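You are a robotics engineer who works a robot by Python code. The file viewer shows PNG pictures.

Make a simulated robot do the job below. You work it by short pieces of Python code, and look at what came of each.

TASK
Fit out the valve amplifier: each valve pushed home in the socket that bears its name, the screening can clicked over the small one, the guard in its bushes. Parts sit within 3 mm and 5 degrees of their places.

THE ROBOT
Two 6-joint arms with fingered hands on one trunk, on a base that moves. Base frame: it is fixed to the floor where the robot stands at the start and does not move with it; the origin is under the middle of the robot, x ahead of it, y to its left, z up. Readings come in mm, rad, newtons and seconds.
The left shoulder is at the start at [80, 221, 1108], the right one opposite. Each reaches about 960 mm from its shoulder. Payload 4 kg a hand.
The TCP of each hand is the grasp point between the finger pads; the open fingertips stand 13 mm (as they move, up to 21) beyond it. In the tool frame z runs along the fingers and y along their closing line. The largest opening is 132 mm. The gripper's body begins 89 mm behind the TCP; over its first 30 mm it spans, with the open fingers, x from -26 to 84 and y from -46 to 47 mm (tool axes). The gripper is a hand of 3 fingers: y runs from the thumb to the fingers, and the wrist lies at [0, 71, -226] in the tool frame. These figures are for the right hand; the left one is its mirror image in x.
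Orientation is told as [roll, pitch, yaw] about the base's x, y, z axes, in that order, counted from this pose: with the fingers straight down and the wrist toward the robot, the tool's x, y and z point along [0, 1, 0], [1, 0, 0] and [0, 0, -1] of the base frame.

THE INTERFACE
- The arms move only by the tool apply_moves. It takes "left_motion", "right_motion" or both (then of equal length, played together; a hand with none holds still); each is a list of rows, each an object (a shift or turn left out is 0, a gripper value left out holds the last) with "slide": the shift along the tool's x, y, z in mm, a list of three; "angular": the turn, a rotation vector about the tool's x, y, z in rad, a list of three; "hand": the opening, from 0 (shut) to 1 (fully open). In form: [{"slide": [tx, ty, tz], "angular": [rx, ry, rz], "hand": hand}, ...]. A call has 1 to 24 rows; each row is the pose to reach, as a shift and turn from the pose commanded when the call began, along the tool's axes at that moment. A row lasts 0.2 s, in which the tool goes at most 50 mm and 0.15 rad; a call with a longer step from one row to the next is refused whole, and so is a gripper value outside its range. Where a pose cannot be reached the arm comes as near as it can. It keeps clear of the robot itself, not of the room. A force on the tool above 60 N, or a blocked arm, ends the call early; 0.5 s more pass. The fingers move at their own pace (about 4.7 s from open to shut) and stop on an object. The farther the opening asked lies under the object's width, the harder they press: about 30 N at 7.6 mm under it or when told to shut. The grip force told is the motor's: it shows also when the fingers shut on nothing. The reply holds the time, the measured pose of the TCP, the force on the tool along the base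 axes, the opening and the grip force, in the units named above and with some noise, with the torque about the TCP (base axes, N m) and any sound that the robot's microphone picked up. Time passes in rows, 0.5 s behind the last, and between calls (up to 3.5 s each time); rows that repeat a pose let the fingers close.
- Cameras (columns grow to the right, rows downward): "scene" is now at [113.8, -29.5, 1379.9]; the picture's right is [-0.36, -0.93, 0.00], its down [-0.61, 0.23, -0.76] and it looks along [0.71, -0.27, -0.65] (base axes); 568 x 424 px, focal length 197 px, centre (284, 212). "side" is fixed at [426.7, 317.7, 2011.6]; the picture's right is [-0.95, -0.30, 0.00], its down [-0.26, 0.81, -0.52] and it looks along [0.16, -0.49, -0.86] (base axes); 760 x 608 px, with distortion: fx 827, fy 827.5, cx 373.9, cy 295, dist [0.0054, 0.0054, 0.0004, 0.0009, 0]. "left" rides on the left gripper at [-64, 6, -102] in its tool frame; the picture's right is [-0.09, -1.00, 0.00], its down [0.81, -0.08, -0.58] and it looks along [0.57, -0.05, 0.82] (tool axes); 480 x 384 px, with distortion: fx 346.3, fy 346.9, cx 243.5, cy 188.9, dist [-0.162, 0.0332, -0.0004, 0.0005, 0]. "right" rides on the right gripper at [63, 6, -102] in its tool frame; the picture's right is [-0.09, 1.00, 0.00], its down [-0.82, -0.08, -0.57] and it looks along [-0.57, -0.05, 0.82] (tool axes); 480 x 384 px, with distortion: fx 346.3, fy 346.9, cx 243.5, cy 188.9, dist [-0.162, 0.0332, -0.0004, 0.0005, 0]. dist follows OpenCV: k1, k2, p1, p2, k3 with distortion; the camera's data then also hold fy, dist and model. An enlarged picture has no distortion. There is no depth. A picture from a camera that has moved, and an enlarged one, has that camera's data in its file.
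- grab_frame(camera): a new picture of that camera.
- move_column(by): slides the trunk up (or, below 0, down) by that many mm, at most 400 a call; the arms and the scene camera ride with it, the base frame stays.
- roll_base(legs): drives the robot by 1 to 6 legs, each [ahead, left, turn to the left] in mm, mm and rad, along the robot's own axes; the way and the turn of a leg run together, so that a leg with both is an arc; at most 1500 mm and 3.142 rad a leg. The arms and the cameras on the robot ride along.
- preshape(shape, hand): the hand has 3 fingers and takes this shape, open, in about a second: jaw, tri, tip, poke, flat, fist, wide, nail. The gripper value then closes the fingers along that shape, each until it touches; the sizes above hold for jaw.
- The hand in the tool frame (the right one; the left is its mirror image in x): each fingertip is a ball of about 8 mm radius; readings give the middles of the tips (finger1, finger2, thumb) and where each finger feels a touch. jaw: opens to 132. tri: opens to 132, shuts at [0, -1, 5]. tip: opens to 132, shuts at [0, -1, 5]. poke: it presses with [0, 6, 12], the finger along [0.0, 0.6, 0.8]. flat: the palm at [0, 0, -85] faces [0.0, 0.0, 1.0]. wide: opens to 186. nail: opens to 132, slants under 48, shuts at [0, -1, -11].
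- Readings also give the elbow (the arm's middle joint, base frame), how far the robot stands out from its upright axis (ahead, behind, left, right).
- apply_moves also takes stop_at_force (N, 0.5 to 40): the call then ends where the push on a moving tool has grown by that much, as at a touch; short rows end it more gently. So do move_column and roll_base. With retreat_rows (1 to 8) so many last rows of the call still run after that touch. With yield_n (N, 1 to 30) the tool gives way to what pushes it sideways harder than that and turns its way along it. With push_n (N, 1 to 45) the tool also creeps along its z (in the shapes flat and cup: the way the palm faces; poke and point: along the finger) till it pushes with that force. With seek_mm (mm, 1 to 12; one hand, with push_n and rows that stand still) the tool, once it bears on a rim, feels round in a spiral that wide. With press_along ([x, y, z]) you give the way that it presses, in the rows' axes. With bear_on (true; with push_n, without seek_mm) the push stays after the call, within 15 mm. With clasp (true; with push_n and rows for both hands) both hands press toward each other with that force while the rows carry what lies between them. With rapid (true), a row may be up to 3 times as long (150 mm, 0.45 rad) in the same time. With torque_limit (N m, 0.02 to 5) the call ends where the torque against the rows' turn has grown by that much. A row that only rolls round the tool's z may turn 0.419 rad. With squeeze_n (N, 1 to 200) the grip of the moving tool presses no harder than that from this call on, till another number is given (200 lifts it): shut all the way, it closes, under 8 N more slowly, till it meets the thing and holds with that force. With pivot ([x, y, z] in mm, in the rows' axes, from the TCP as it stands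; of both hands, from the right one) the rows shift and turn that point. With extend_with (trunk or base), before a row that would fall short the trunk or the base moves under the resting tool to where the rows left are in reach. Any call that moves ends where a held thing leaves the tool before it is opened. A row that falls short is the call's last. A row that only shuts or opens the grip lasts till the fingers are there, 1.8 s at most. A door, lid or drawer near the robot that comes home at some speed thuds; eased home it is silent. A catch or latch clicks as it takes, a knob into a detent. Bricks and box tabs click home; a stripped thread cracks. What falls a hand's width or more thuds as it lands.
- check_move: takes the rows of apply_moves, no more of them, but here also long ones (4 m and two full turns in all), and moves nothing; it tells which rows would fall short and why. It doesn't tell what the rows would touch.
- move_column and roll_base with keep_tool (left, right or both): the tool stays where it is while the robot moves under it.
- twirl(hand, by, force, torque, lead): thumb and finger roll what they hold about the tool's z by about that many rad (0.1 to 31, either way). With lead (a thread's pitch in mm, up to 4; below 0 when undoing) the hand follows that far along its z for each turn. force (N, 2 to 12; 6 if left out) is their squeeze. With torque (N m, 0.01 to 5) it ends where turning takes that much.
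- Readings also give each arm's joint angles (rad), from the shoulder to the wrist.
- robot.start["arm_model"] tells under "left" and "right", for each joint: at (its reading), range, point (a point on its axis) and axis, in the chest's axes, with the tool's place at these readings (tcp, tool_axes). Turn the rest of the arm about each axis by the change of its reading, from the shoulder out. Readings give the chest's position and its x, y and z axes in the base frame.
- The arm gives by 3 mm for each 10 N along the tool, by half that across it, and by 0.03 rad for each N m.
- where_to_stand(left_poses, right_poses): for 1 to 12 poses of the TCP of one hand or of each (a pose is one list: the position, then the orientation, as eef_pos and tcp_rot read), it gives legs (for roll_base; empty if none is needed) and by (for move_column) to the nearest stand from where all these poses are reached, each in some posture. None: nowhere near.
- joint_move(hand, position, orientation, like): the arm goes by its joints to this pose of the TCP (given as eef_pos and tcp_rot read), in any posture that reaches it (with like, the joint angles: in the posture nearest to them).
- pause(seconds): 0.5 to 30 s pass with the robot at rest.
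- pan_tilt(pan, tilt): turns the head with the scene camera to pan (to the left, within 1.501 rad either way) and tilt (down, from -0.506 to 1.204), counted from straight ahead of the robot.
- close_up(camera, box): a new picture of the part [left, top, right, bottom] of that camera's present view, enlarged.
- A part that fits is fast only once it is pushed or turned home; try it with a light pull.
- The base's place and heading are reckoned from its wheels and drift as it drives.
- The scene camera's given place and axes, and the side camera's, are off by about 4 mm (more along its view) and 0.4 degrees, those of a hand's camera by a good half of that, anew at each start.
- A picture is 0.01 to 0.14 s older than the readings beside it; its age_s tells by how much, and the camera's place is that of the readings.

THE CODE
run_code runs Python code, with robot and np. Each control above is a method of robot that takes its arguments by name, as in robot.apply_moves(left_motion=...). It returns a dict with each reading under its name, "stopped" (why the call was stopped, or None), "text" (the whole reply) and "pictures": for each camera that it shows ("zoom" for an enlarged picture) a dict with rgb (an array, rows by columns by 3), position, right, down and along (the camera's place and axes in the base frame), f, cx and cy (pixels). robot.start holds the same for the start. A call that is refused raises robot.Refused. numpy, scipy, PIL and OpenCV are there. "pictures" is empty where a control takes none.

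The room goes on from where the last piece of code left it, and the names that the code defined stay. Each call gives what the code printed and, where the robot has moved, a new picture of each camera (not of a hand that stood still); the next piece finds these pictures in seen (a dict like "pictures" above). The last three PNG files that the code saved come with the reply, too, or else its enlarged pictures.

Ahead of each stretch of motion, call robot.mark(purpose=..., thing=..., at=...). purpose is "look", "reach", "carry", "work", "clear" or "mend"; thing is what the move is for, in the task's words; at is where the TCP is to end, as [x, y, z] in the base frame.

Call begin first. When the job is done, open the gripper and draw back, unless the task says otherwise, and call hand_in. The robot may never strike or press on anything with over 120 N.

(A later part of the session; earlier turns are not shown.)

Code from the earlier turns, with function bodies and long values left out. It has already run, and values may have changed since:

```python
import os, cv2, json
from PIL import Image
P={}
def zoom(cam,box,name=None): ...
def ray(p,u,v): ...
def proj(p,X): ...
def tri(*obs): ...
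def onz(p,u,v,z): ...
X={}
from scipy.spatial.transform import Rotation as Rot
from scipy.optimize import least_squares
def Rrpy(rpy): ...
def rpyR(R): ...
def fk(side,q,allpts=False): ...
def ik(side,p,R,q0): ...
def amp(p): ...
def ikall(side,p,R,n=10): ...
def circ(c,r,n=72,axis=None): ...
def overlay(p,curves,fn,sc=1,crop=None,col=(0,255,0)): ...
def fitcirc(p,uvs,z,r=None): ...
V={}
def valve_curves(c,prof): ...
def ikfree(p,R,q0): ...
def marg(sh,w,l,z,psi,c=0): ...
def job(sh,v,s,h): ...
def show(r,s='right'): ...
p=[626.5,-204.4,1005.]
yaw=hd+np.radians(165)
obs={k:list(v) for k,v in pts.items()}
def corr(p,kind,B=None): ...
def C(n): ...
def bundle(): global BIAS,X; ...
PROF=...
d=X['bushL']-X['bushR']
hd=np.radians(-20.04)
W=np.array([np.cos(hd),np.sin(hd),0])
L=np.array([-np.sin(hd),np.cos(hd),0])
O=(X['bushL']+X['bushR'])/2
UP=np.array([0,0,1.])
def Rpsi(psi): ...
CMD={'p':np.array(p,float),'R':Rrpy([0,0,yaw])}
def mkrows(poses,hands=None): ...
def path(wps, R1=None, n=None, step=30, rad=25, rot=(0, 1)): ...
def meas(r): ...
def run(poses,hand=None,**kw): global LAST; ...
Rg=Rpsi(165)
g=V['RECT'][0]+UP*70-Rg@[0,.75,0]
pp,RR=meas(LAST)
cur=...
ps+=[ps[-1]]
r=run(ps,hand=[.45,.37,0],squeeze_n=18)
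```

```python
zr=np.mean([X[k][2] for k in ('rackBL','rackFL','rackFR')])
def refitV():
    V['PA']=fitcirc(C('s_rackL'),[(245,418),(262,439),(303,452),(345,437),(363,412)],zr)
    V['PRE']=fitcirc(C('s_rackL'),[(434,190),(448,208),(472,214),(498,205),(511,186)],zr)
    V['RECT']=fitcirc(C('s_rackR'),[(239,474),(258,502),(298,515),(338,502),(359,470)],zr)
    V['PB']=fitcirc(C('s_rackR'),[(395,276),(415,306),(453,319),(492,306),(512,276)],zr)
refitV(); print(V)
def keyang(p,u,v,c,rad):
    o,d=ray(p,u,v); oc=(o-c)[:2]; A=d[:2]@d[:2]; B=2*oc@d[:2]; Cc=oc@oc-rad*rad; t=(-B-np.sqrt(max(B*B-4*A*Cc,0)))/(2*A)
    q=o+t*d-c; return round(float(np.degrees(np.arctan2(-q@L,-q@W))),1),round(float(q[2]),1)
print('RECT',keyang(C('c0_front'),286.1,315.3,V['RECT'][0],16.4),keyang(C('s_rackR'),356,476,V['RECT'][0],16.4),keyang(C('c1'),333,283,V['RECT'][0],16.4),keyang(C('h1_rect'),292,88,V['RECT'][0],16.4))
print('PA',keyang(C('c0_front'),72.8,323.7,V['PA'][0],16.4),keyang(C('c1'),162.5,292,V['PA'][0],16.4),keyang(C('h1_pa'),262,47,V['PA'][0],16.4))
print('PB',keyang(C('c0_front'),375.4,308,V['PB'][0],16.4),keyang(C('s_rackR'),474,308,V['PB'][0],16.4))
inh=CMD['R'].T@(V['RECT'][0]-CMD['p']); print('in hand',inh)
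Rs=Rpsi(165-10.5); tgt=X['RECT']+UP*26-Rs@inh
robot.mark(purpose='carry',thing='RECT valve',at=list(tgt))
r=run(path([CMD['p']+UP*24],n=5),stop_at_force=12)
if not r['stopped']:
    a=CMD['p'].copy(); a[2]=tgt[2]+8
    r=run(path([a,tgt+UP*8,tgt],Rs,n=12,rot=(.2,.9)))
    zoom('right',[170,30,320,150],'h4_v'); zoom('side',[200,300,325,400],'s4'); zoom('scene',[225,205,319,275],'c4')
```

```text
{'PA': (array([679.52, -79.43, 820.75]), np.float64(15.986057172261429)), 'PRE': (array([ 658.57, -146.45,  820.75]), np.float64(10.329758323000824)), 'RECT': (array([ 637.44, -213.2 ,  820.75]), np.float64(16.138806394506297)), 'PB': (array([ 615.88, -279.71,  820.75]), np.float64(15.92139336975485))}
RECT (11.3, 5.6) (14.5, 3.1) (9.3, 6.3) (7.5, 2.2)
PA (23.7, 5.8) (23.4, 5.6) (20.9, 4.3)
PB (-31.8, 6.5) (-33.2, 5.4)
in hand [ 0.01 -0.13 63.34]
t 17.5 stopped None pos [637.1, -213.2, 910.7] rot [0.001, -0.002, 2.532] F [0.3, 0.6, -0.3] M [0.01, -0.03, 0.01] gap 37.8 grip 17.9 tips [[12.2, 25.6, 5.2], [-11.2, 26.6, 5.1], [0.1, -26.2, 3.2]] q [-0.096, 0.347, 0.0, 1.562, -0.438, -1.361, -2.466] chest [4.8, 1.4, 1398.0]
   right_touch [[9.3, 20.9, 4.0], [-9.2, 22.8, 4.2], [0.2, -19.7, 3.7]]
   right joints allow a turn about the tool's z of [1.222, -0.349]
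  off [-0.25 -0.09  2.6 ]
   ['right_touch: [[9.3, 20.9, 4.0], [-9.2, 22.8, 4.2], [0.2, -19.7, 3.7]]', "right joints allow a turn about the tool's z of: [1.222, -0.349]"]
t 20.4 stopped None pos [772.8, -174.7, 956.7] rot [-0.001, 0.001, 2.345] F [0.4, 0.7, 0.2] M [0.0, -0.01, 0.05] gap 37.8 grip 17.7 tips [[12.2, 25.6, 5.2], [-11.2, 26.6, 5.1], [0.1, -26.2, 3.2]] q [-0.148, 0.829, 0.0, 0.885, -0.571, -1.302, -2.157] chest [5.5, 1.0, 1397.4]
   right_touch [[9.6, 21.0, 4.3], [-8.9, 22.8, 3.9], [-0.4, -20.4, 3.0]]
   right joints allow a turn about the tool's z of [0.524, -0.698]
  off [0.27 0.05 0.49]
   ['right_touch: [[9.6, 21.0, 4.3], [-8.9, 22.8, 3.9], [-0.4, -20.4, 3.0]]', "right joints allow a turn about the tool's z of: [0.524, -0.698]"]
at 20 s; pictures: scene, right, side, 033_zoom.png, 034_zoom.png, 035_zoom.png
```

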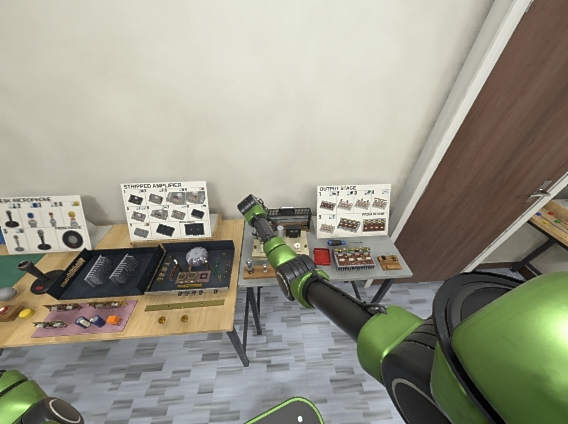

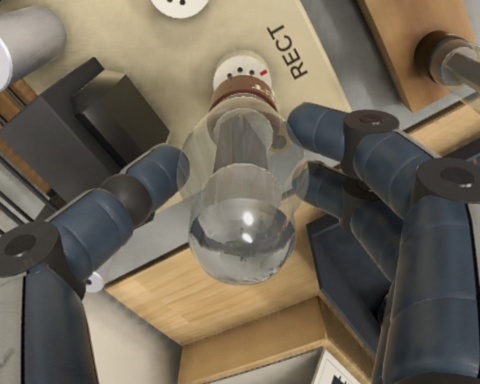

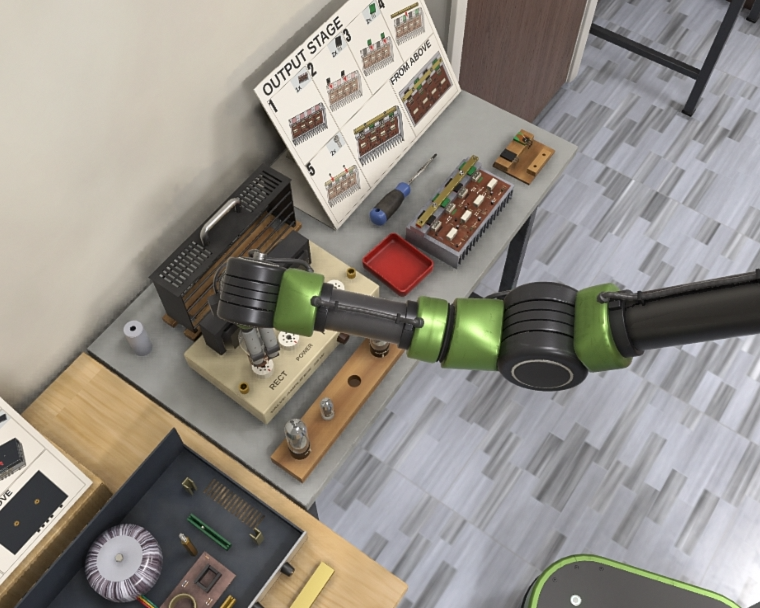

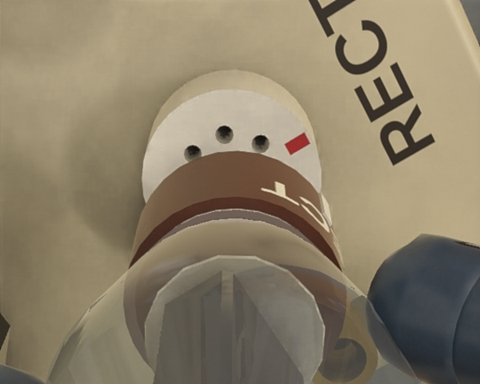

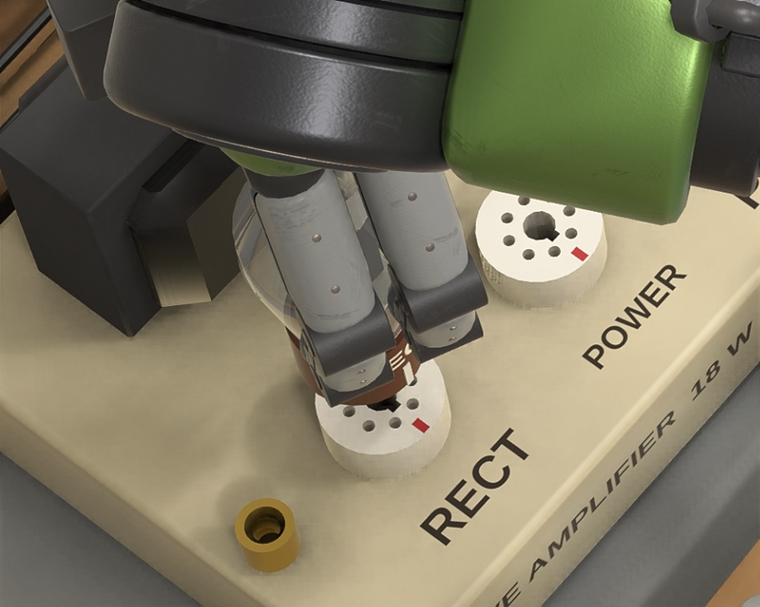

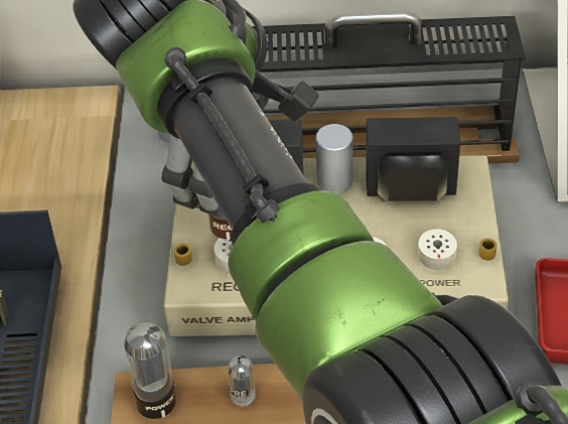

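```python
def pol(c,rad,deg,h=0): a=np.radians(deg); return np.array(c)-rad*(np.cos(a)*W+np.sin(a)*L)+UP*h
hs=np.array([onz(C('s_sockL'),u,v,X['RECT'][2]) for u,v in [(221.5,321.5),(249,318),(269.5,333),(271.5,357.5),(253,377.5),(225.5,380.5),(205,365.5),(203.5,341),(279.5,380),(170,352),(305,348)]])-X['RECT']
print(np.linalg.norm(hs,axis=1),np.degrees(np.arctan2(-hs@L,-hs@W)))
def anchor(p,pairs):
    def mk(x): q=dict(p); q['position']=p['position']+x; return q
    s=least_squares(lambda x:np.r_[np.concatenate([proj(mk(x),Xw)[0]-uv for Xw,uv in pairs]),x/.7],np.zeros(3)); print('anchor',s.x,np.abs(s.fun[:-3]).max()); return mk(s.x)
c=X['RECT']
hA=anchor(C('h4_v'),[(pol(c,8.85,22.5),(261,143.5)),(pol(c,8.85,67.5),(224,134)),(pol(c,8.85,112.5),(193,153.5))])
def sockc(c,rad=17.2): return [circ(c,rad)]+[pol(c,8.85,22.5+45*k) for k in range(8)]+[pol(c,13.8,0)]
b=c+UP*26.5
cur=sockc(c)+valve_curves(b,PROF['RECT'])+[np.array([pol(b,16.5,0,0),pol(b,16.5,0,10)])]
overlay(hA,cur,'a.png',2); overlay(C('s4'),cur,'b.png',3,crop=[210,170,510,500]); overlay(C('c4'),cur,'c.png',6,crop=[160,170,290,290])
```

```text
[ 8.9   8.95  8.81  8.74  8.69  8.64  8.7   8.78 13.61 16.42 16.5 ] [ 157.49  113.14   68.73   23.59  -22.4   -67.79 -113.09 -158.27    0.46
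 -140.38   39.16]
anchor [0.66 0.61 0.36] 0.7779137966369944
at 20 s; pictures: a.png, b.png, c.png
```

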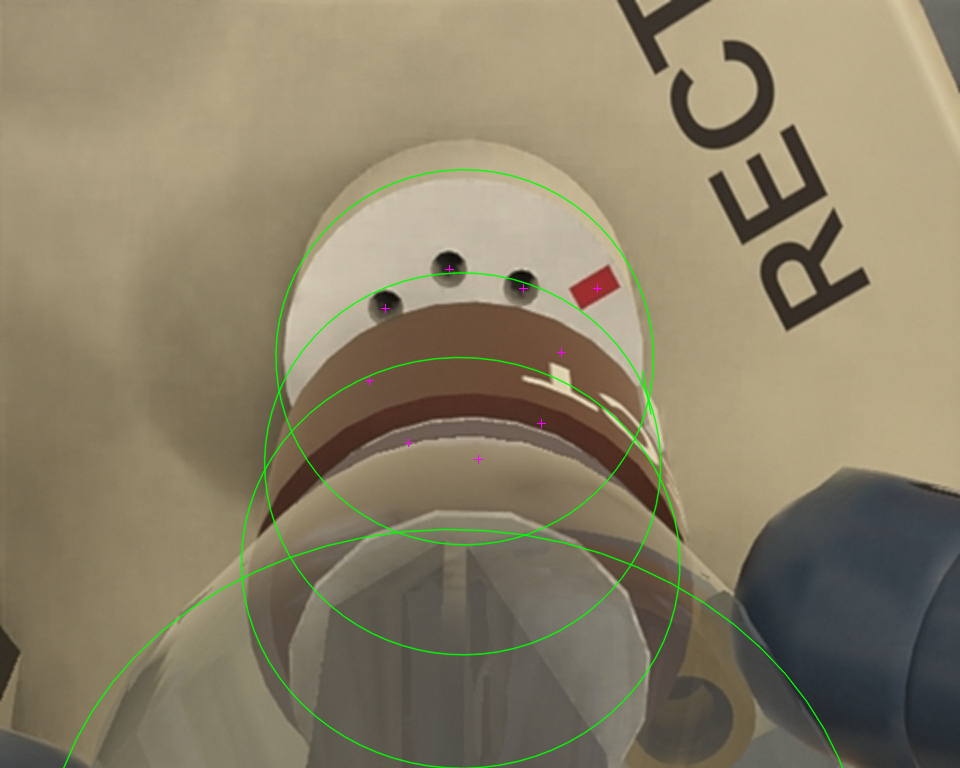

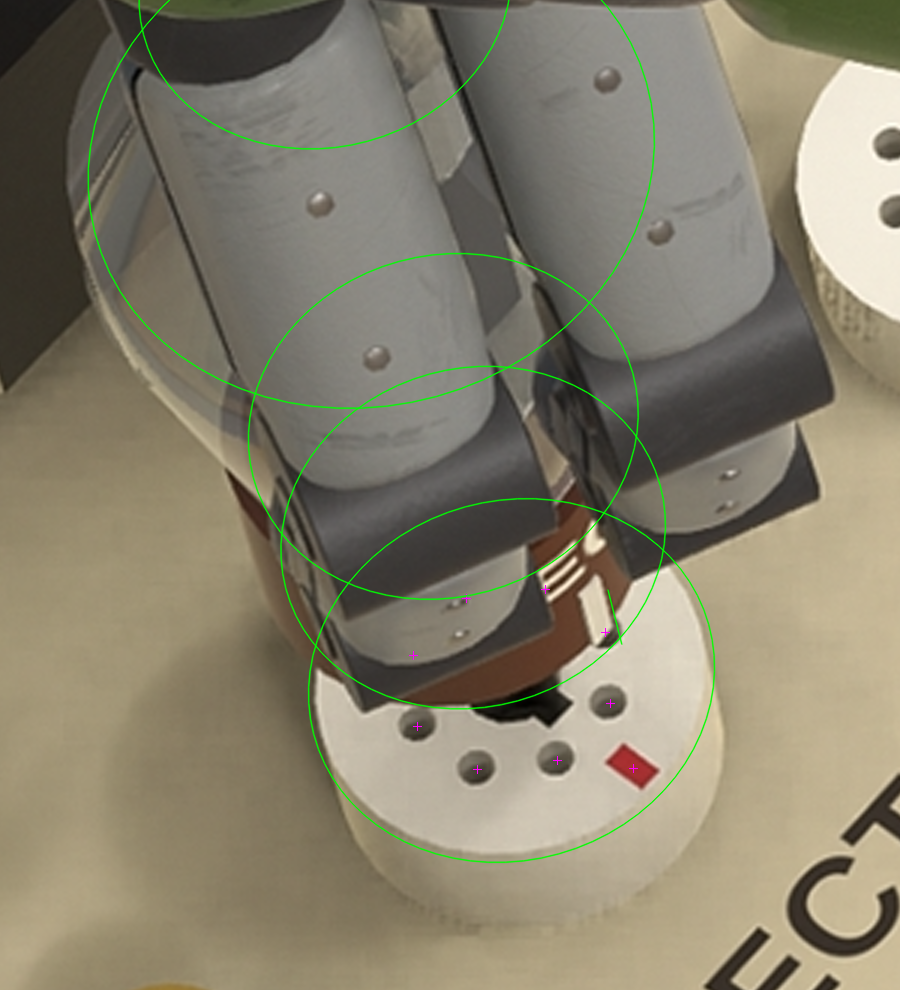

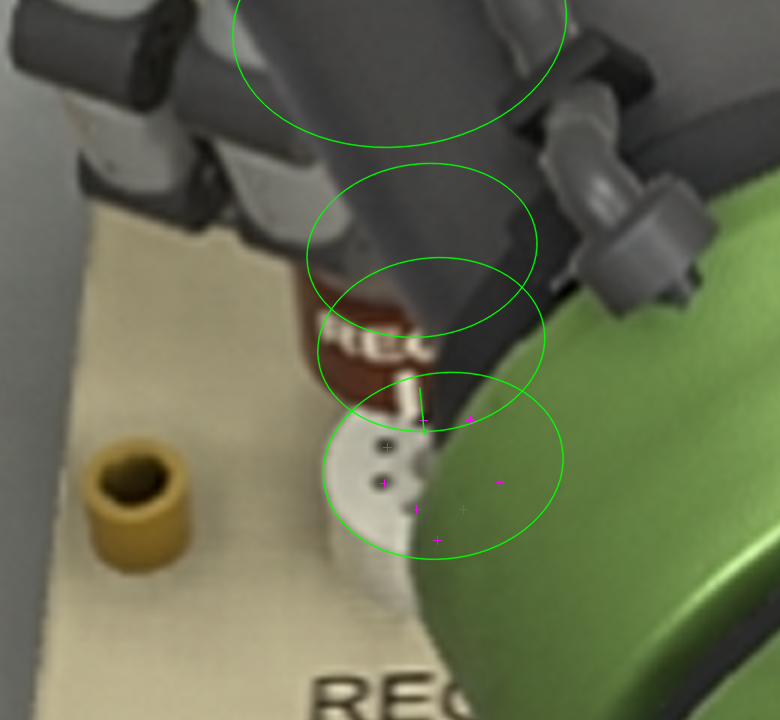

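```python
def un(uvs,sc,org=(0,0)): return [((u+.5)/sc-.5+org[0],(v+.5)/sc-.5+org[1]) for u,v in uvs]
def fitbase(views,c0,r0,rs=1.0,hs=3.0):
    def f(x):
        res=[(x[3]-r0)/rs,(x[2]-c0[2])/hs]
        for p,uvs,sg in views:
            for u,v in uvs: res.append((np.linalg.norm(onz(p,u,v,x[2])[:2]-x[:2])-x[3])/sg)
        return res
    s=least_squares(f,np.r_[c0,r0]); print('res',s.fun,'sd',np.sqrt(np.diag(np.linalg.inv(s.jac.T@s.jac)))); return s.x[:3],s.x[3]
views=[(hA,un([(473,303),(400,316),(340,355),(296,408),(545,316),(605,354),(640,395)],2),.15),
 (C('s4'),un([(440,706),(520,692),(580,655),(305,658),(622,605)],3,(210,170)),.2),(C('c4'),un([(380,414),(330,398)],6,(160,170)),.5)]
bc,br=fitbase(views,b,16); print(amp(bc)-amp(c),br)
print(keyang(C('s4'),*un([(598.5,612)],3,(210,170))[0],bc,br+.5),keyang(C('c4'),*un([(408,396)],6,(160,170))[0],bc,br+.5))
mk=tri((C('s4'),*un([(598.5,612)],3,(210,170))[0]),(C('c4'),*un([(408,396)],6,(160,170))[0]),(hA,326,210)); print(amp(mk[0])-amp(bc),mk[1])
PROF['RECT']=[(0,br),(20,16.5),(66,22.5),(94,14.5)]
cur=sockc(c,16.5)+valve_curves(bc,PROF['RECT'])+[np.array([pol(bc,16.5,0,0),pol(bc,16.5,0,10)])]
P['h4']=seen['right']; q=C('h4'); q['position']=hA['position']
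overlay(q,cur,'a.png',4,crop=[140,40,350,300]); overlay(C('s4'),cur,'b.png',3,crop=[210,170,510,500])
print('in hand',meas(LAST)[1].T@(bc-meas(LAST)[0]))
```

```text
res [-0.1   0.89  0.77  0.63 -1.01 -0.41  0.93 -0.08 -0.33 -0.92 -0.23 -0.62
  0.98 -0.49 -0.28  1.72] sd [0.11 0.08 0.43 0.14]
[ 0.11  1.72 29.16] 15.899019981292007
(1.7, 5.0) (-0.2, 5.3)
[-16.36  -0.28   5.18] [0.19472402527495156, 0.34540585659175765, 0.20632416465173953]
in hand [-1.3   0.73 60.68]
at 20 s; pictures: a.png, b.png
```

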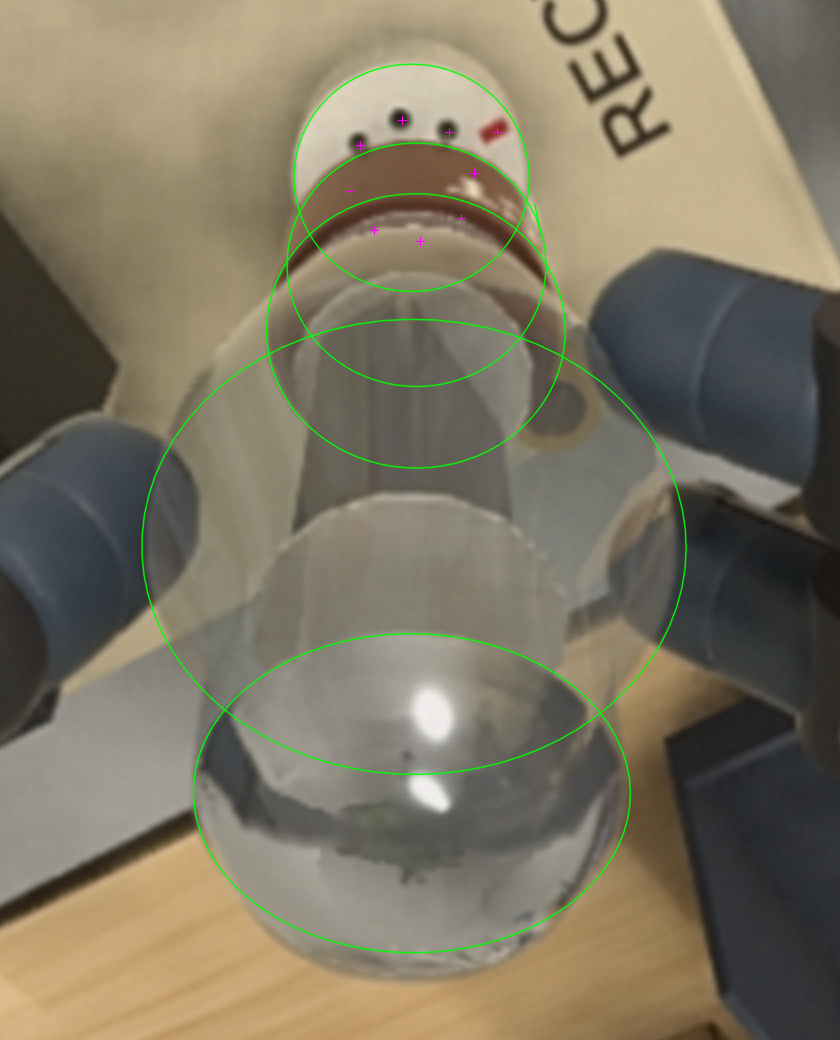

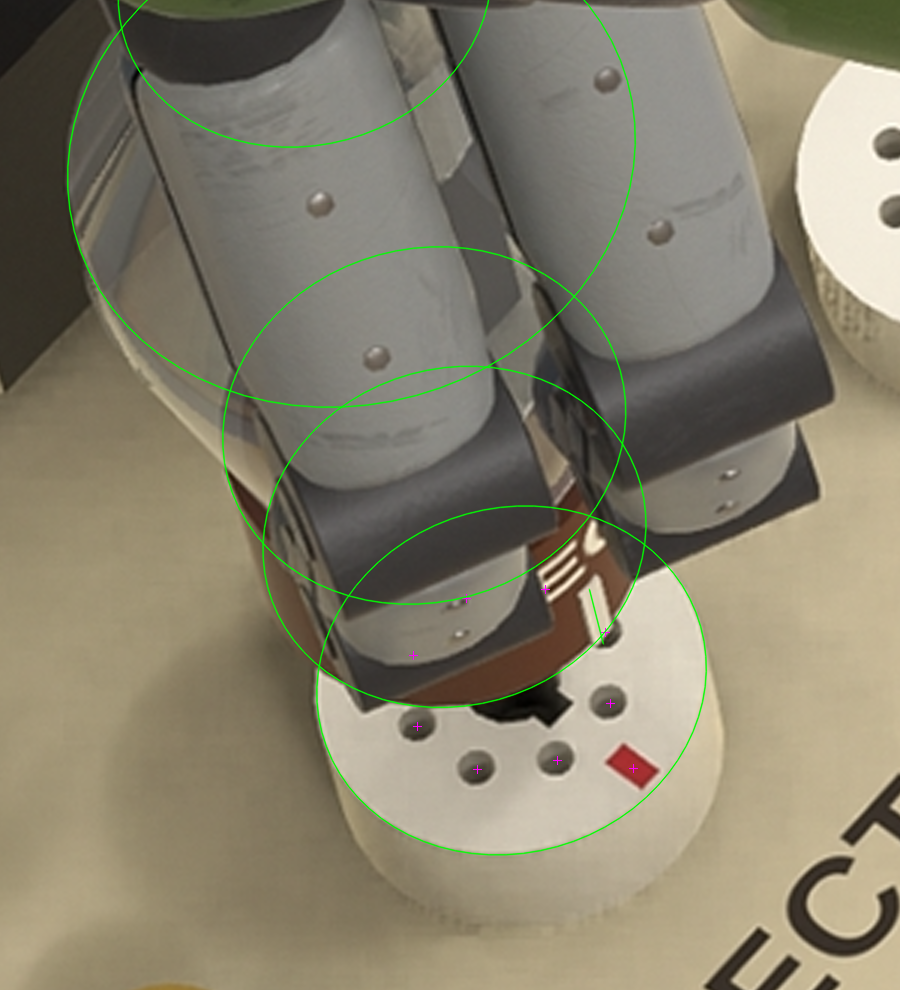

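```python
seat=CMD['p']+(c-bc); Rs=Rpsi(165-10.5-.7)
robot.mark(purpose='carry',thing='RECT valve',at=list(seat))
ps=[(seat+UP*h,Rs) for h in [25,21,18,16,14,12,10,8,6,4,2,0]]
r=run(ps,stop_at_force=5); print('height',meas(r)[0]-seat)
zoom('right',[170,30,320,150],'h5_v'); zoom('side',[200,300,325,400],'s5')
```

```text
t 23.2 stopped None pos [771.7, -176.0, 928.3] rot [-0.003, 0.003, 2.335] F [0.0, -0.8, 2.5] M [0.0, 0.03, 0.02] gap 37.8 grip 18.1 tips [[12.2, 25.6, 5.2], [-11.2, 26.6, 5.1], [0.1, -26.2, 3.2]] q [-0.147, 0.831, 0.0, 0.801, -0.588, -1.237, -2.101] chest [4.6, 1.3, 1397.9]
   right_touch [[8.5, 20.7, 3.9], [-8.3, 23.5, 4.4], [-0.1, -19.4, 3.3]]
   right joints allow a turn about the tool's z of [0.349, -0.698]
  off [-0.14  0.32  1.25]
   ['right_touch: [[8.5, 20.7, 3.9], [-8.3, 23.5, 4.4], [-0.1, -19.4, 3.3]]', "right joints allow a turn about the tool's z of: [0.349, -0.698]"]
height [-0.14  0.32  1.25]
at 23 s; pictures: scene, right, side, 038_zoom.png, 039_zoom.png
```

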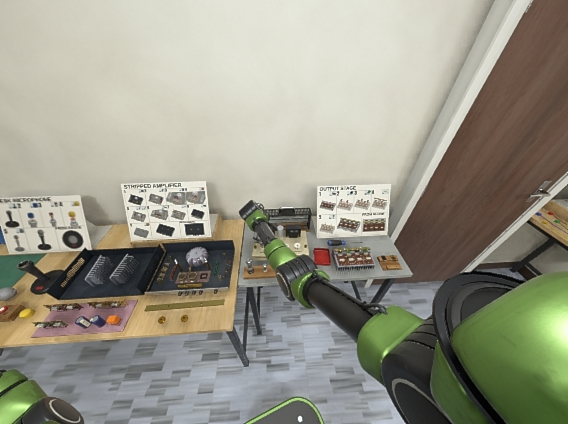

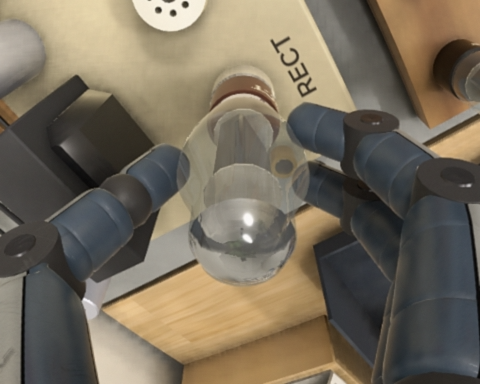

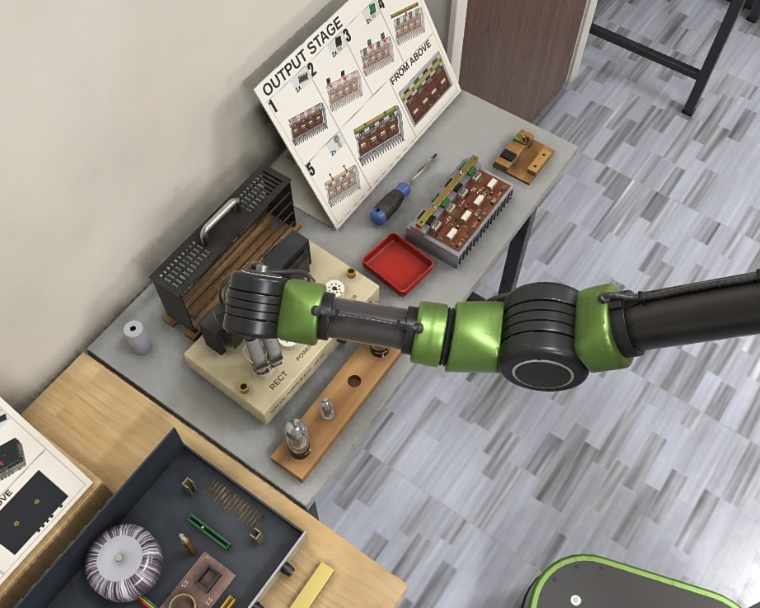

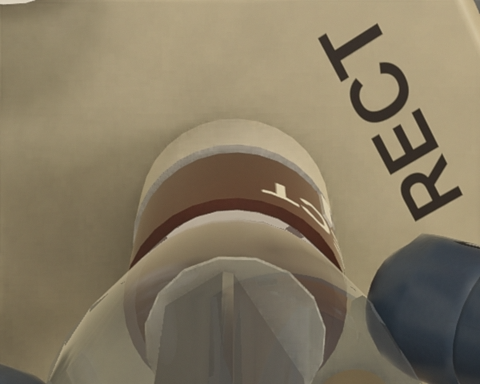

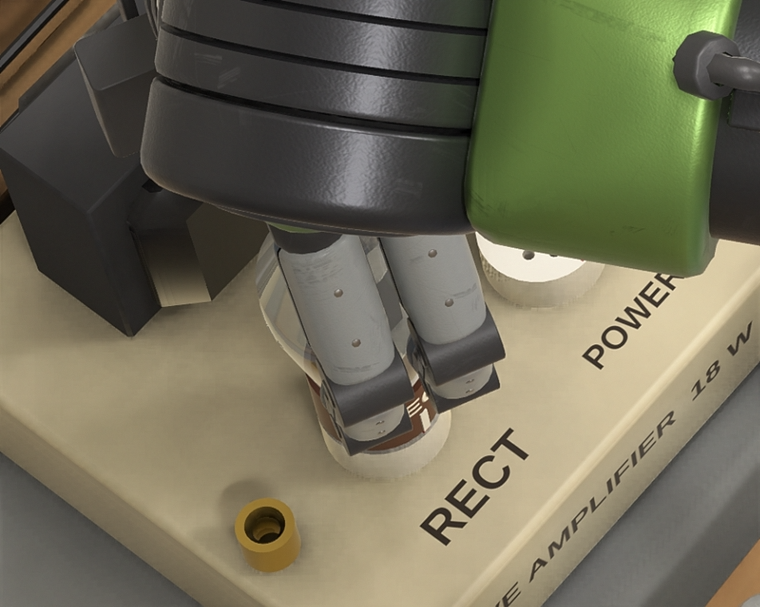

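```python
robot.mark(purpose='work',thing='RECT valve',at=list(seat))
ps=[(seat+UP*h,Rs) for h in [-1,-2,-3,-4,-5,-6]]
r=run(ps,stop_at_force=16); print('height',meas(r)[0]-seat); print(r['text'][-300:])
zoom('right',[170,30,320,150],'h6_v'); zoom('side',[200,300,325,400],'s6'); zoom('scene',[225,205,319,275],'c6')
cur=[circ(c,16.5),circ(c,15.9)]
overlay(C('s6'),cur,'b.png',4,crop=[280,330,500,500]); overlay(C('c6'),[],'c.png',6,crop=[160,190,290,290]); overlay(C('h6_v'),[],'a.png',1)
```

```text
t 24.7 stopped None pos [772.0, -176.5, 927.0] rot [-0.002, 0.004, 2.336] F [-2.8, 0.6, 10.0] M [0.01, 0.02, -0.01] gap 37.9 grip 18.1 tips [[12.4, 25.4, 4.3], [-11.2, 26.6, 5.1], [0.1, -26.2, 3.2]] q [-0.147, 0.834, 0.0, 0.785, -0.59, -1.225, -2.094] chest [3.7, 2.1, 1397.7]
   right_touch [[8.8, 20.8, 3.0], [-9.5, 22.7, 3.9], [-0.6, -19.8, 1.9]]
   right joints allow a turn about the tool's z of [0.349, -0.698]
   heard snap
  off [ 0.16 -0.18  5.95]
   ['right_touch: [[8.8, 20.8, 3.0], [-9.5, 22.7, 3.9], [-0.6, -19.8, 1.9]]', "right joints allow a turn about the tool's z of: [0.349, -0.698]", 'heard: snap']
height [ 0.16 -0.18 -0.05]
 [0.349, -0.698]
trunk travel left (down, up): [-651.0, 189.0]
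robot x, y, heading: [-0.2, 3.2, 0.002]
stands out: [827.0, 290.0, 706.0, 300.0]
chest position: [3.7, 2.1, 1397.7]
chest axes: [[1.0, 0.0, -0.0019], [0.0, 1.0, -0.0017], [0.0019, 0.0017, 1.0]]
head pan, tilt: [-0.368, 0.707]
heard: snap
at 25 s; pictures: scene, side, b.png, c.png, a.png
```

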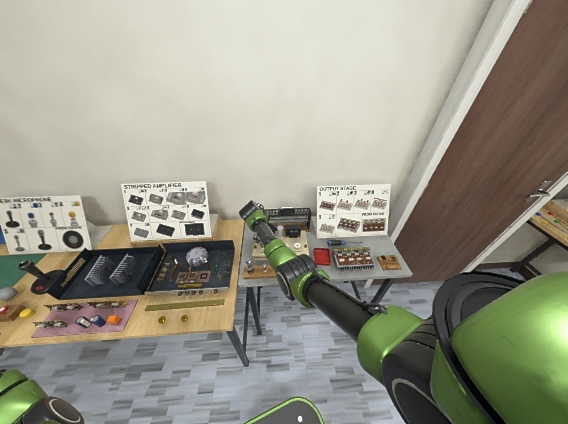

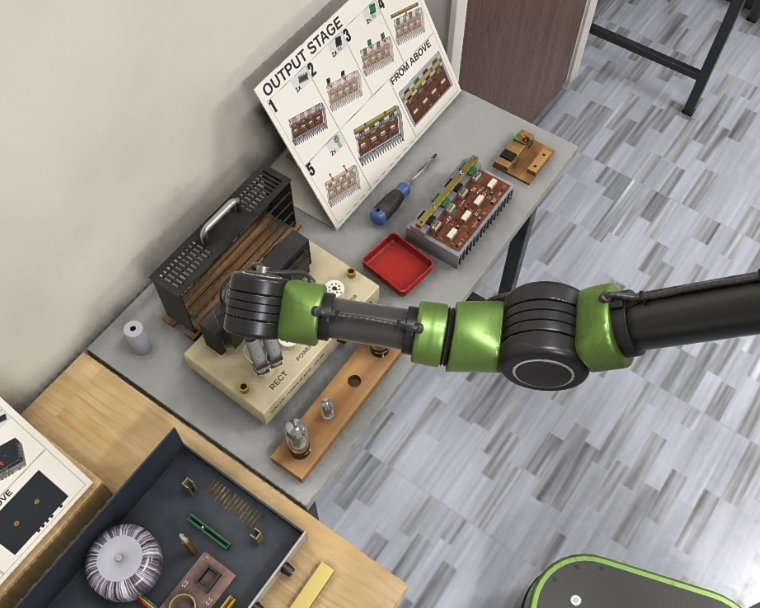

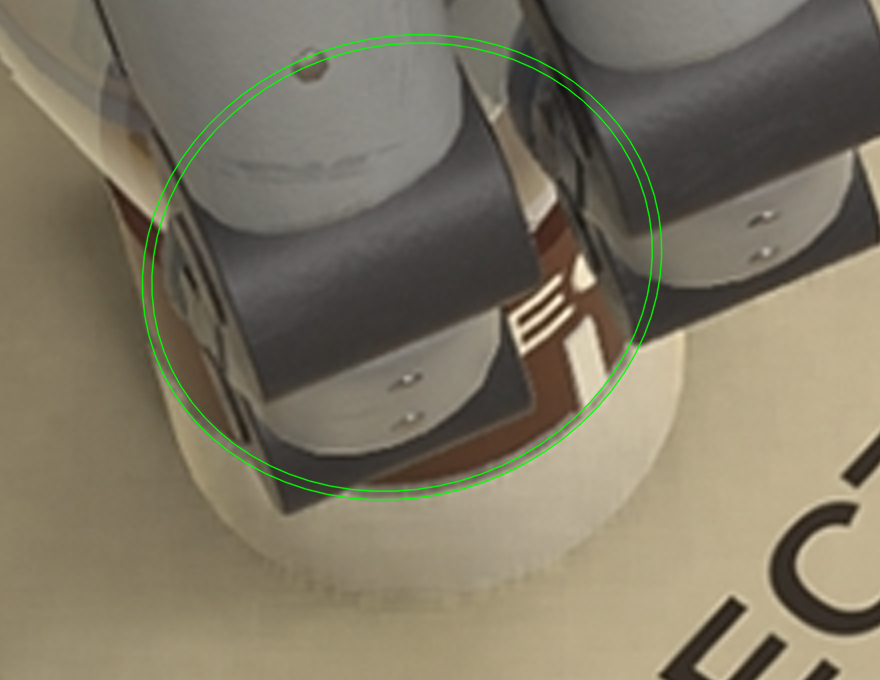

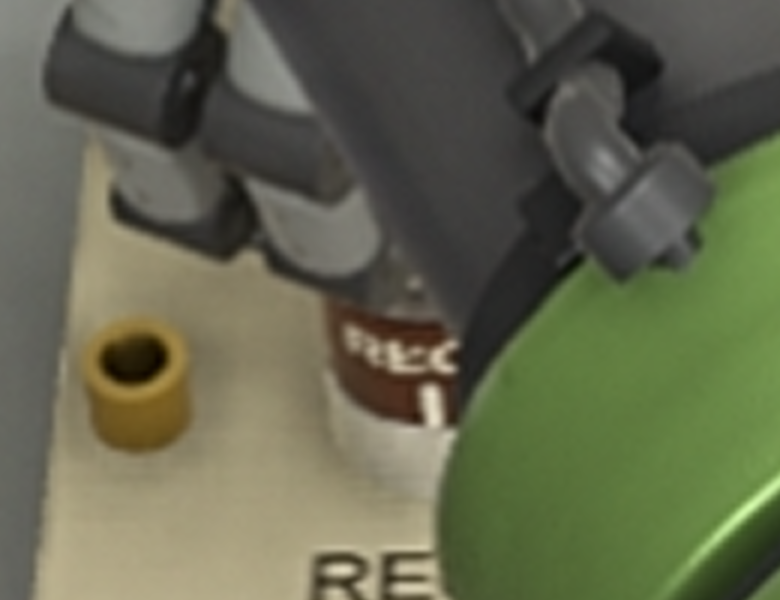

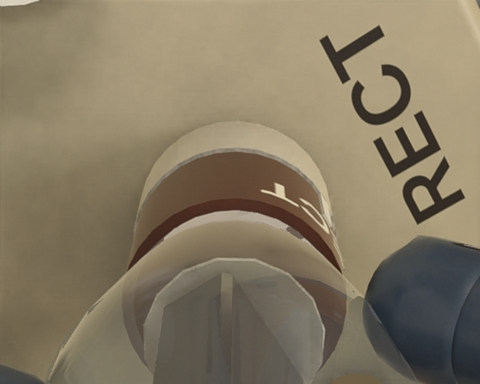

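```python
robot.mark(purpose='work',thing='RECT valve',at=list(seat))
r=run([(seat+UP*h,Rs) for h in [-3,0,1.8]]); print('height',meas(r)[0]-seat)
zoom('right',[170,30,320,150],'h7_v')
```

```text
t 25.5 stopped None pos [770.6, -175.6, 927.3] rot [-0.002, 0.002, 2.334] F [-1.8, -0.7, -1.0] M [-0.04, -0.02, 0.01] gap 37.9 grip 18.1 tips [[11.9, 25.9, 5.7], [-11.2, 26.6, 5.1], [0.1, -26.2, 3.2]] q [-0.148, 0.831, 0.0, 0.801, -0.59, -1.237, -2.101] chest [4.7, 2.9, 1397.8]
   right_touch [[9.1, 21.4, 3.6], [-9.0, 22.1, 3.6], [-0.2, -19.7, 2.7]]
   right joints allow a turn about the tool's z of [0.349, -0.698]
  off [-1.24  0.72 -1.55]
   ['right_touch: [[9.1, 21.4, 3.6], [-9.0, 22.1, 3.6], [-0.2, -19.7, 2.7]]', "right joints allow a turn about the tool's z of: [0.349, -0.698]"]
height [-1.24  0.72  0.25]
at 25 s; pictures: scene, side, 047_zoom.png
```

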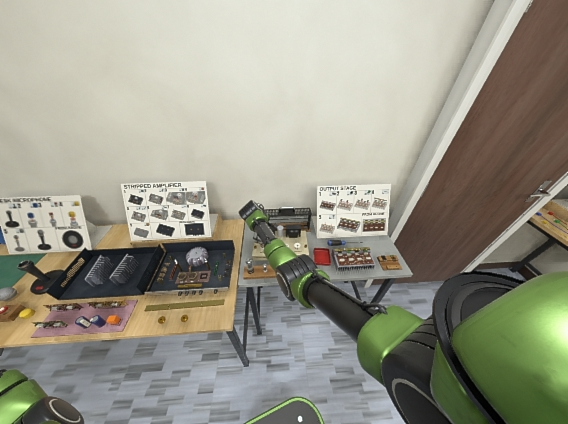

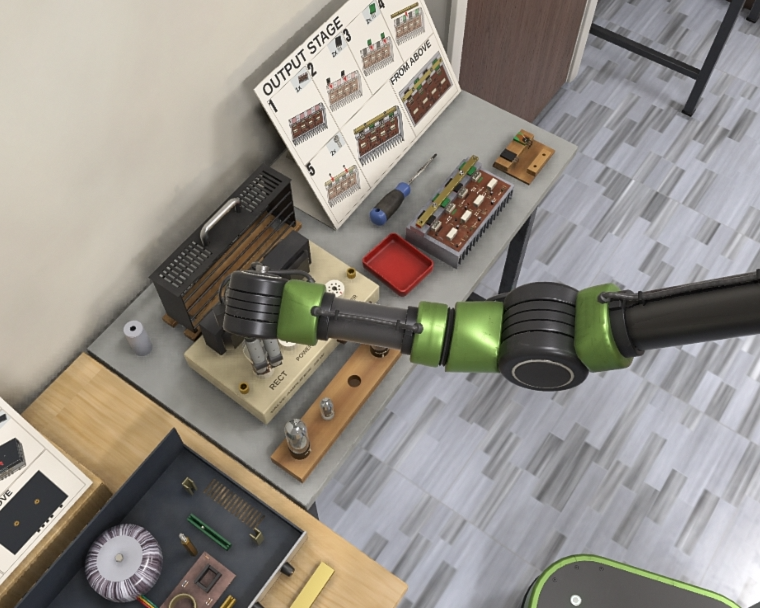

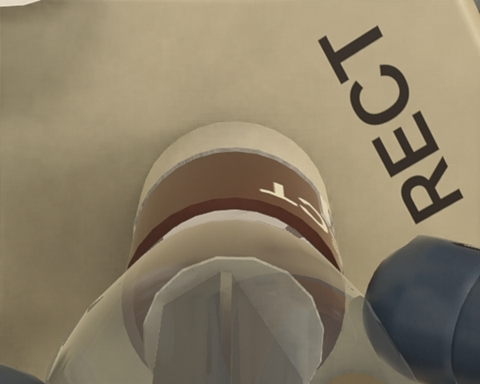

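```python
r=run([(seat+UP*h,Rs) for h in [2.8,3.6]]); print('height',meas(r)[0]-seat)
zoom('right',[170,30,320,150],'h7_v')
```

```text
t 26.0 stopped None pos [770.6, -175.7, 927.7] rot [0.0, 0.003, 2.337] F [-1.4, -0.1, -4.7] M [-0.06, -0.09, -0.02] gap 37.7 grip 17.3 tips [[11.9, 25.9, 5.7], [-11.2, 26.6, 5.1], [0.1, -26.2, 3.2]] q [-0.148, 0.826, 0.0, 0.812, -0.588, -1.241, -2.105] chest [5.8, 0.7, 1397.8]
   right_touch [[9.1, 21.0, 4.4], [-9.2, 21.6, 4.0], [-0.8, -20.3, 3.5]]
   right joints allow a turn about the tool's z of [0.349, -0.698]
  off [-1.24  0.62 -2.95]
   ['right_touch: [[9.1, 21.0, 4.4], [-9.2, 21.6, 4.0], [-0.8, -20.3, 3.5]]', "right joints allow a turn about the tool's z of: [0.349, -0.698]"]
height [-1.24  0.62  0.65]
at 26 s; pictures: scene, side, 050_zoom.png
```

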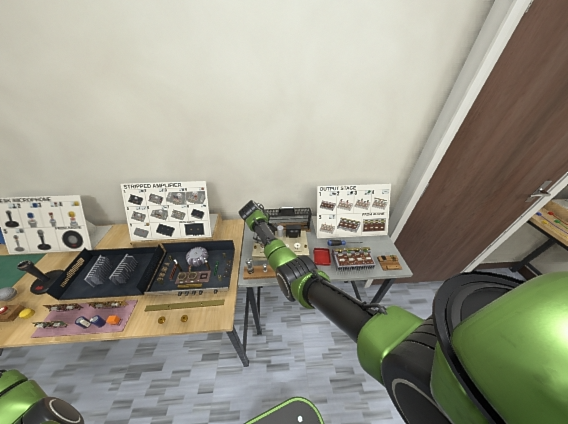

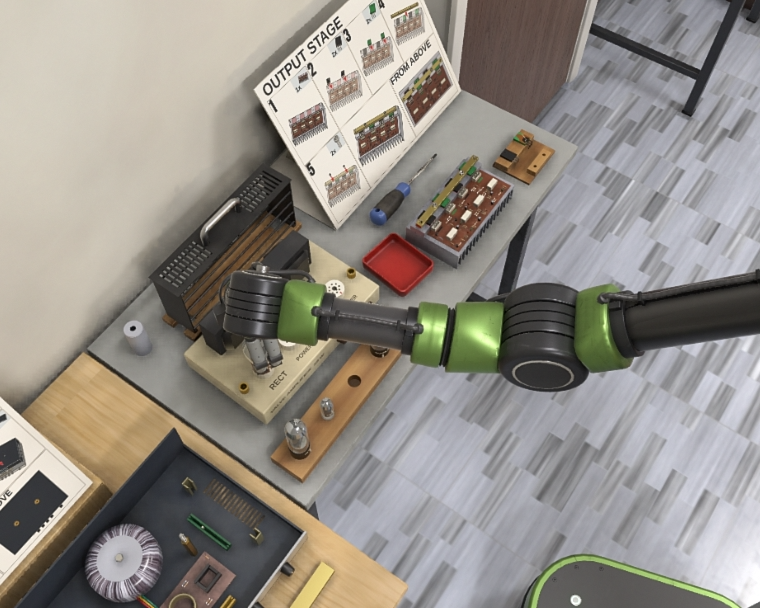

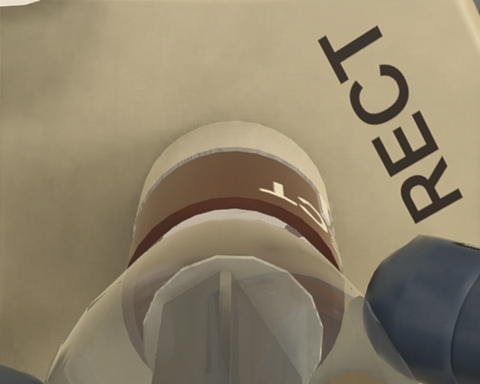

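```python
views=[(C('h1_pa'),un([(420,45),(350,63),(305,110),(480,53)],2),.3),(C('s_rackL'),[(245,418),(262,439),(303,452),(345,437),(363,412)],.3),(C('c0_front'),un([(185,513),(145,500),(245,499)],3,(0,160)),.5)]
pa,rr=fitbase(views,V['PA'][0],15.9,rs=.2); print(pa,rr,V['PA'])
print('PA',keyang(C('c0_front'),72.8,323.7,pa,16.4),keyang(C('c1'),162.5,292,pa,16.4),keyang(C('h1_pa'),262,47,pa,16.4))
robot.mark(purpose='clear',thing='RECT valve',at=list(seat+UP*70))
ps=[(seat+UP*1.0,Rs)]*4+[(seat+UP*h,Rs) for h in [3,10,24,45,70]]
r=run(ps,hand=62/132)
Rg=Rpsi(173); g=pa+UP*66-Rg@[-.5,1.1,0]
robot.mark(purpose='reach',thing='POWER valve',at=list(g))
a=CMD['p']+UP*12; b=g.copy(); b[2]=975
r=run(path([a,b,g],Rg,n=12,rot=(.05,.65),rad=30))
zoom('right',[100,40,390,272],'h8_v'); zoom('side',[240,385,365,485],'s8')
```

```text
res [-0.06  0.2  -0.68  0.35 -0.4   0.32  0.42 -0.01 -0.3   0.34 -0.24 -0.16
 -0.6   0.94] sd [0.18 0.14 0.42 0.15]
[679.31 -79.14 821.35] 15.887584742381636 (array([679.52, -79.43, 820.75]), np.float64(15.986057172261429))
PA (24.7, 5.4) (24.4, 5.3) (23.3, 4.4)
t 28.4 stopped None pos [771.6, -175.6, 998.5] rot [0.0, 0.003, 2.337] F [0.0, -0.4, 0.8] M [0.01, 0.02, -0.03] gap 61.5 grip 0.1 tips [[11.6, 37.9, 4.7], [-12.0, 38.0, 4.7], [0.7, -40.3, 4.4]] q [-0.147, 0.841, 0.0, 0.984, -0.562, -1.398, -2.21] chest [4.9, 2.0, 1397.3]
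   right joints allow a turn about the tool's z of [0.698, -0.698]
  off [-0.24  0.72  1.45]
   ["right joints allow a turn about the tool's z of: [0.698, -0.698]"]
t 31.2 stopped None pos [679.8, -79.6, 887.0] rot [0.0, -0.001, 2.669] F [0.0, 0.1, -0.2] M [-0.02, 0.02, -0.03] gap 61.5 grip 0.1 tips [[11.6, 37.9, 4.7], [-11.5, 38.6, 4.8], [0.7, -40.3, 4.4]] q [-0.311, 0.513, 0.0, 1.241, -0.496, -1.255, -2.323] chest [4.5, 2.2, 1397.3]
   right joints allow a turn about the tool's z of [1.571, -0.524]
  off [-0.26  0.49 -0.35]
   ["right joints allow a turn about the tool's z of: [1.571, -0.524]"]
at 31 s; pictures: scene, right, side, 054_zoom.png, 055_zoom.png
```

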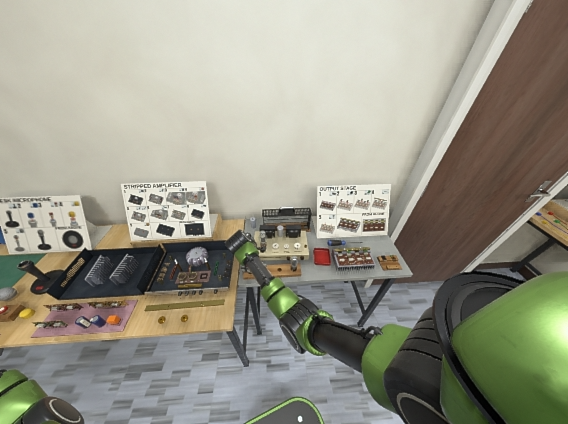

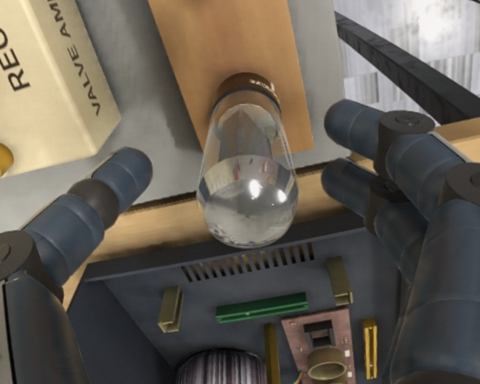

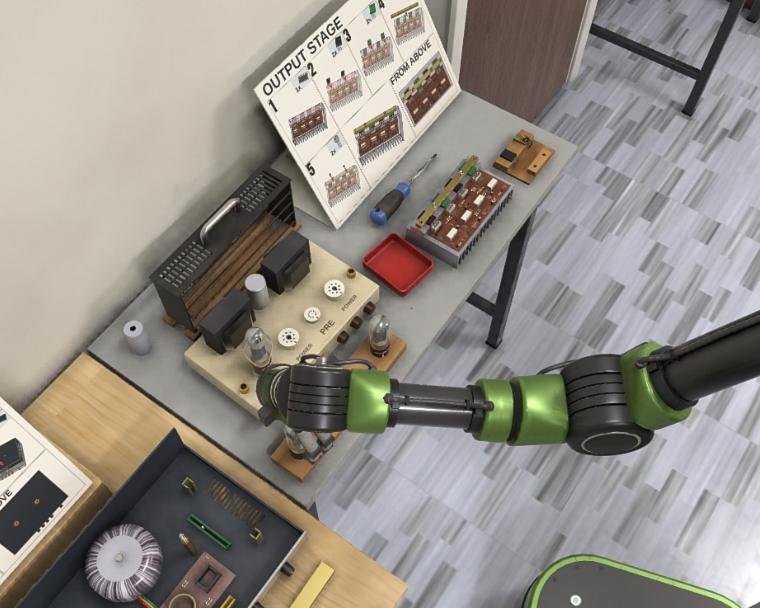

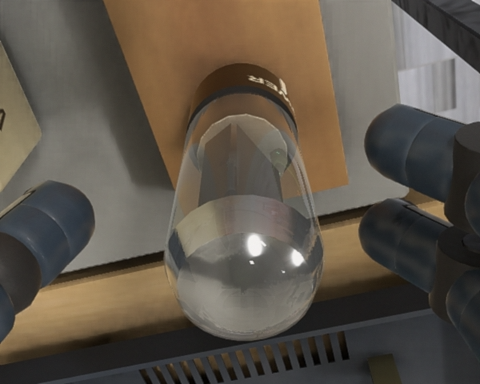

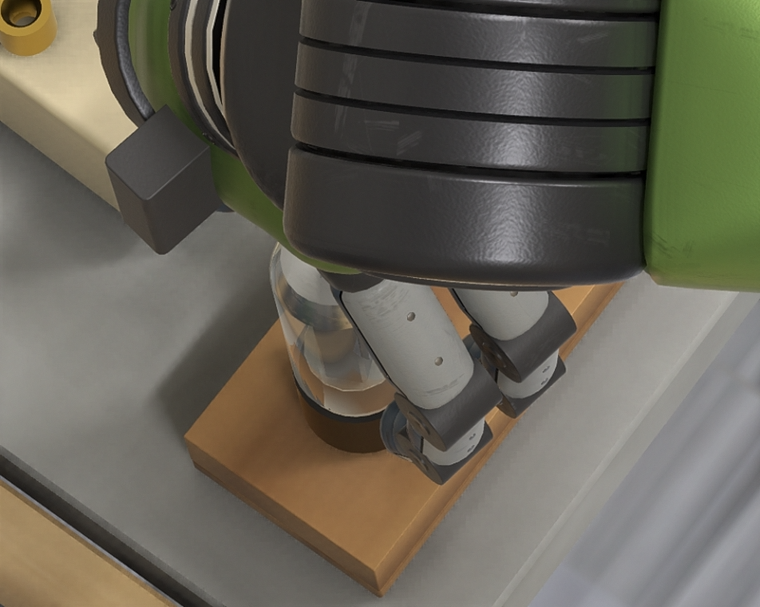

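```python
def A2(w,l,z): return O+w*W+l*L+z*UP
zoom('right',[170,30,320,150],'h8_b')
r=run([(g,Rg)],hand=0,squeeze_n=18)
inh=np.array([-.5,1.1,65.5]); c=X['POW1']; psi=173-24; Rs=Rpsi(psi); tgt=c+UP*24-Rs@inh
if 20<r['right_finger_gap']<36:
    robot.mark(purpose='carry',thing='POWER valve',at=list(tgt))
    zc=tgt[2]+16; a=g.copy(); a[2]=zc
    ps=[(g+UP*h,Rg) for h in (2,7,14)]
    sv=CMD['p']; CMD['p']=g+UP*14; ps+=path([a,A2(-70,30,zc),tgt+UP*8,tgt],Rs,n=15,rot=(.2,.8),rad=25); CMD['p']=sv
    r=run(ps)
    zoom('right',[170,30,320,150],'h9_v'); zoom('side',[225,275,350,375],'s9'); zoom('scene',[235,205,329,275],'c9')
    Image.fromarray(cv2.resize(np.hstack([P['h8_b']['rgb'],P['h9_v']['rgb']]),None,fx=1.5,fy=1.5,interpolation=cv2.INTER_CUBIC)).save('a.png')
    overlay(C('s9'),[],'b.png');overlay(C('c9'),[],'c.png')
```

```text
t 33.7 stopped None pos [679.8, -79.7, 887.0] rot [0.0, -0.001, 2.671] F [1.0, -0.1, 0.7] M [0.0, -0.01, -0.02] gap 24.7 grip 12.8 tips [[12.0, 17.6, 4.7], [-11.8, 19.0, 5.0], [-0.4, -21.9, 4.2]] q [-0.311, 0.513, 0.0, 1.241, -0.496, -1.255, -2.325] chest [4.4, 2.2, 1397.3]
   left_mean force [0.02, -0.12, 0.0]
   right_mean force [0.05, 0.1, 0.03]
   right_touch [[9.5, 12.9, 5.0], [-9.5, 13.9, 5.1], [2.1, -14.4, 3.0]]
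   right joints allow a turn about the tool's z of [1.571, -0.524]
  off [-0.26  0.39 -0.35]
   ['left_mean force: [0.02, -0.12, 0.0]', 'right_mean force: [0.05, 0.1, 0.03]', 'right_touch: [[9.5, 12.9, 5.0], [-9.5, 13.9, 5.1], [2.1, -14.4, 3.0]]', "right joints allow a turn about the tool's z of: [1.571, -0.524]"]
t 37.7 stopped None pos [751.8, -236.2, 956.9] rot [0.004, -0.001, 2.256] F [0.4, -0.2, -0.7] M [0.0, 0.02, 0.01] gap 24.6 grip 17.9 tips [[12.0, 17.6, 4.7], [-11.8, 19.0, 5.0], [0.0, -20.9, 3.3]] q [-0.065, 0.749, 0.0, 1.037, -0.564, -1.368, -2.194] chest [5.0, 1.6, 1397.3]
   right_touch [[9.2, 13.0, 4.7], [-9.2, 13.9, 4.7], [0.0, -15.2, 2.7]]
   right joints allow a turn about the tool's z of [0.873, -0.698]
  off [ 0.01 -1.91  0.8 ]
   ['right_touch: [[9.2, 13.0, 4.7], [-9.2, 13.9, 4.7], [0.0, -15.2, 2.7]]', "right joints allow a turn about the tool's z of: [0.873, -0.698]"]
at 38 s; pictures: scene, right, side, a.png, b.png, c.png
```

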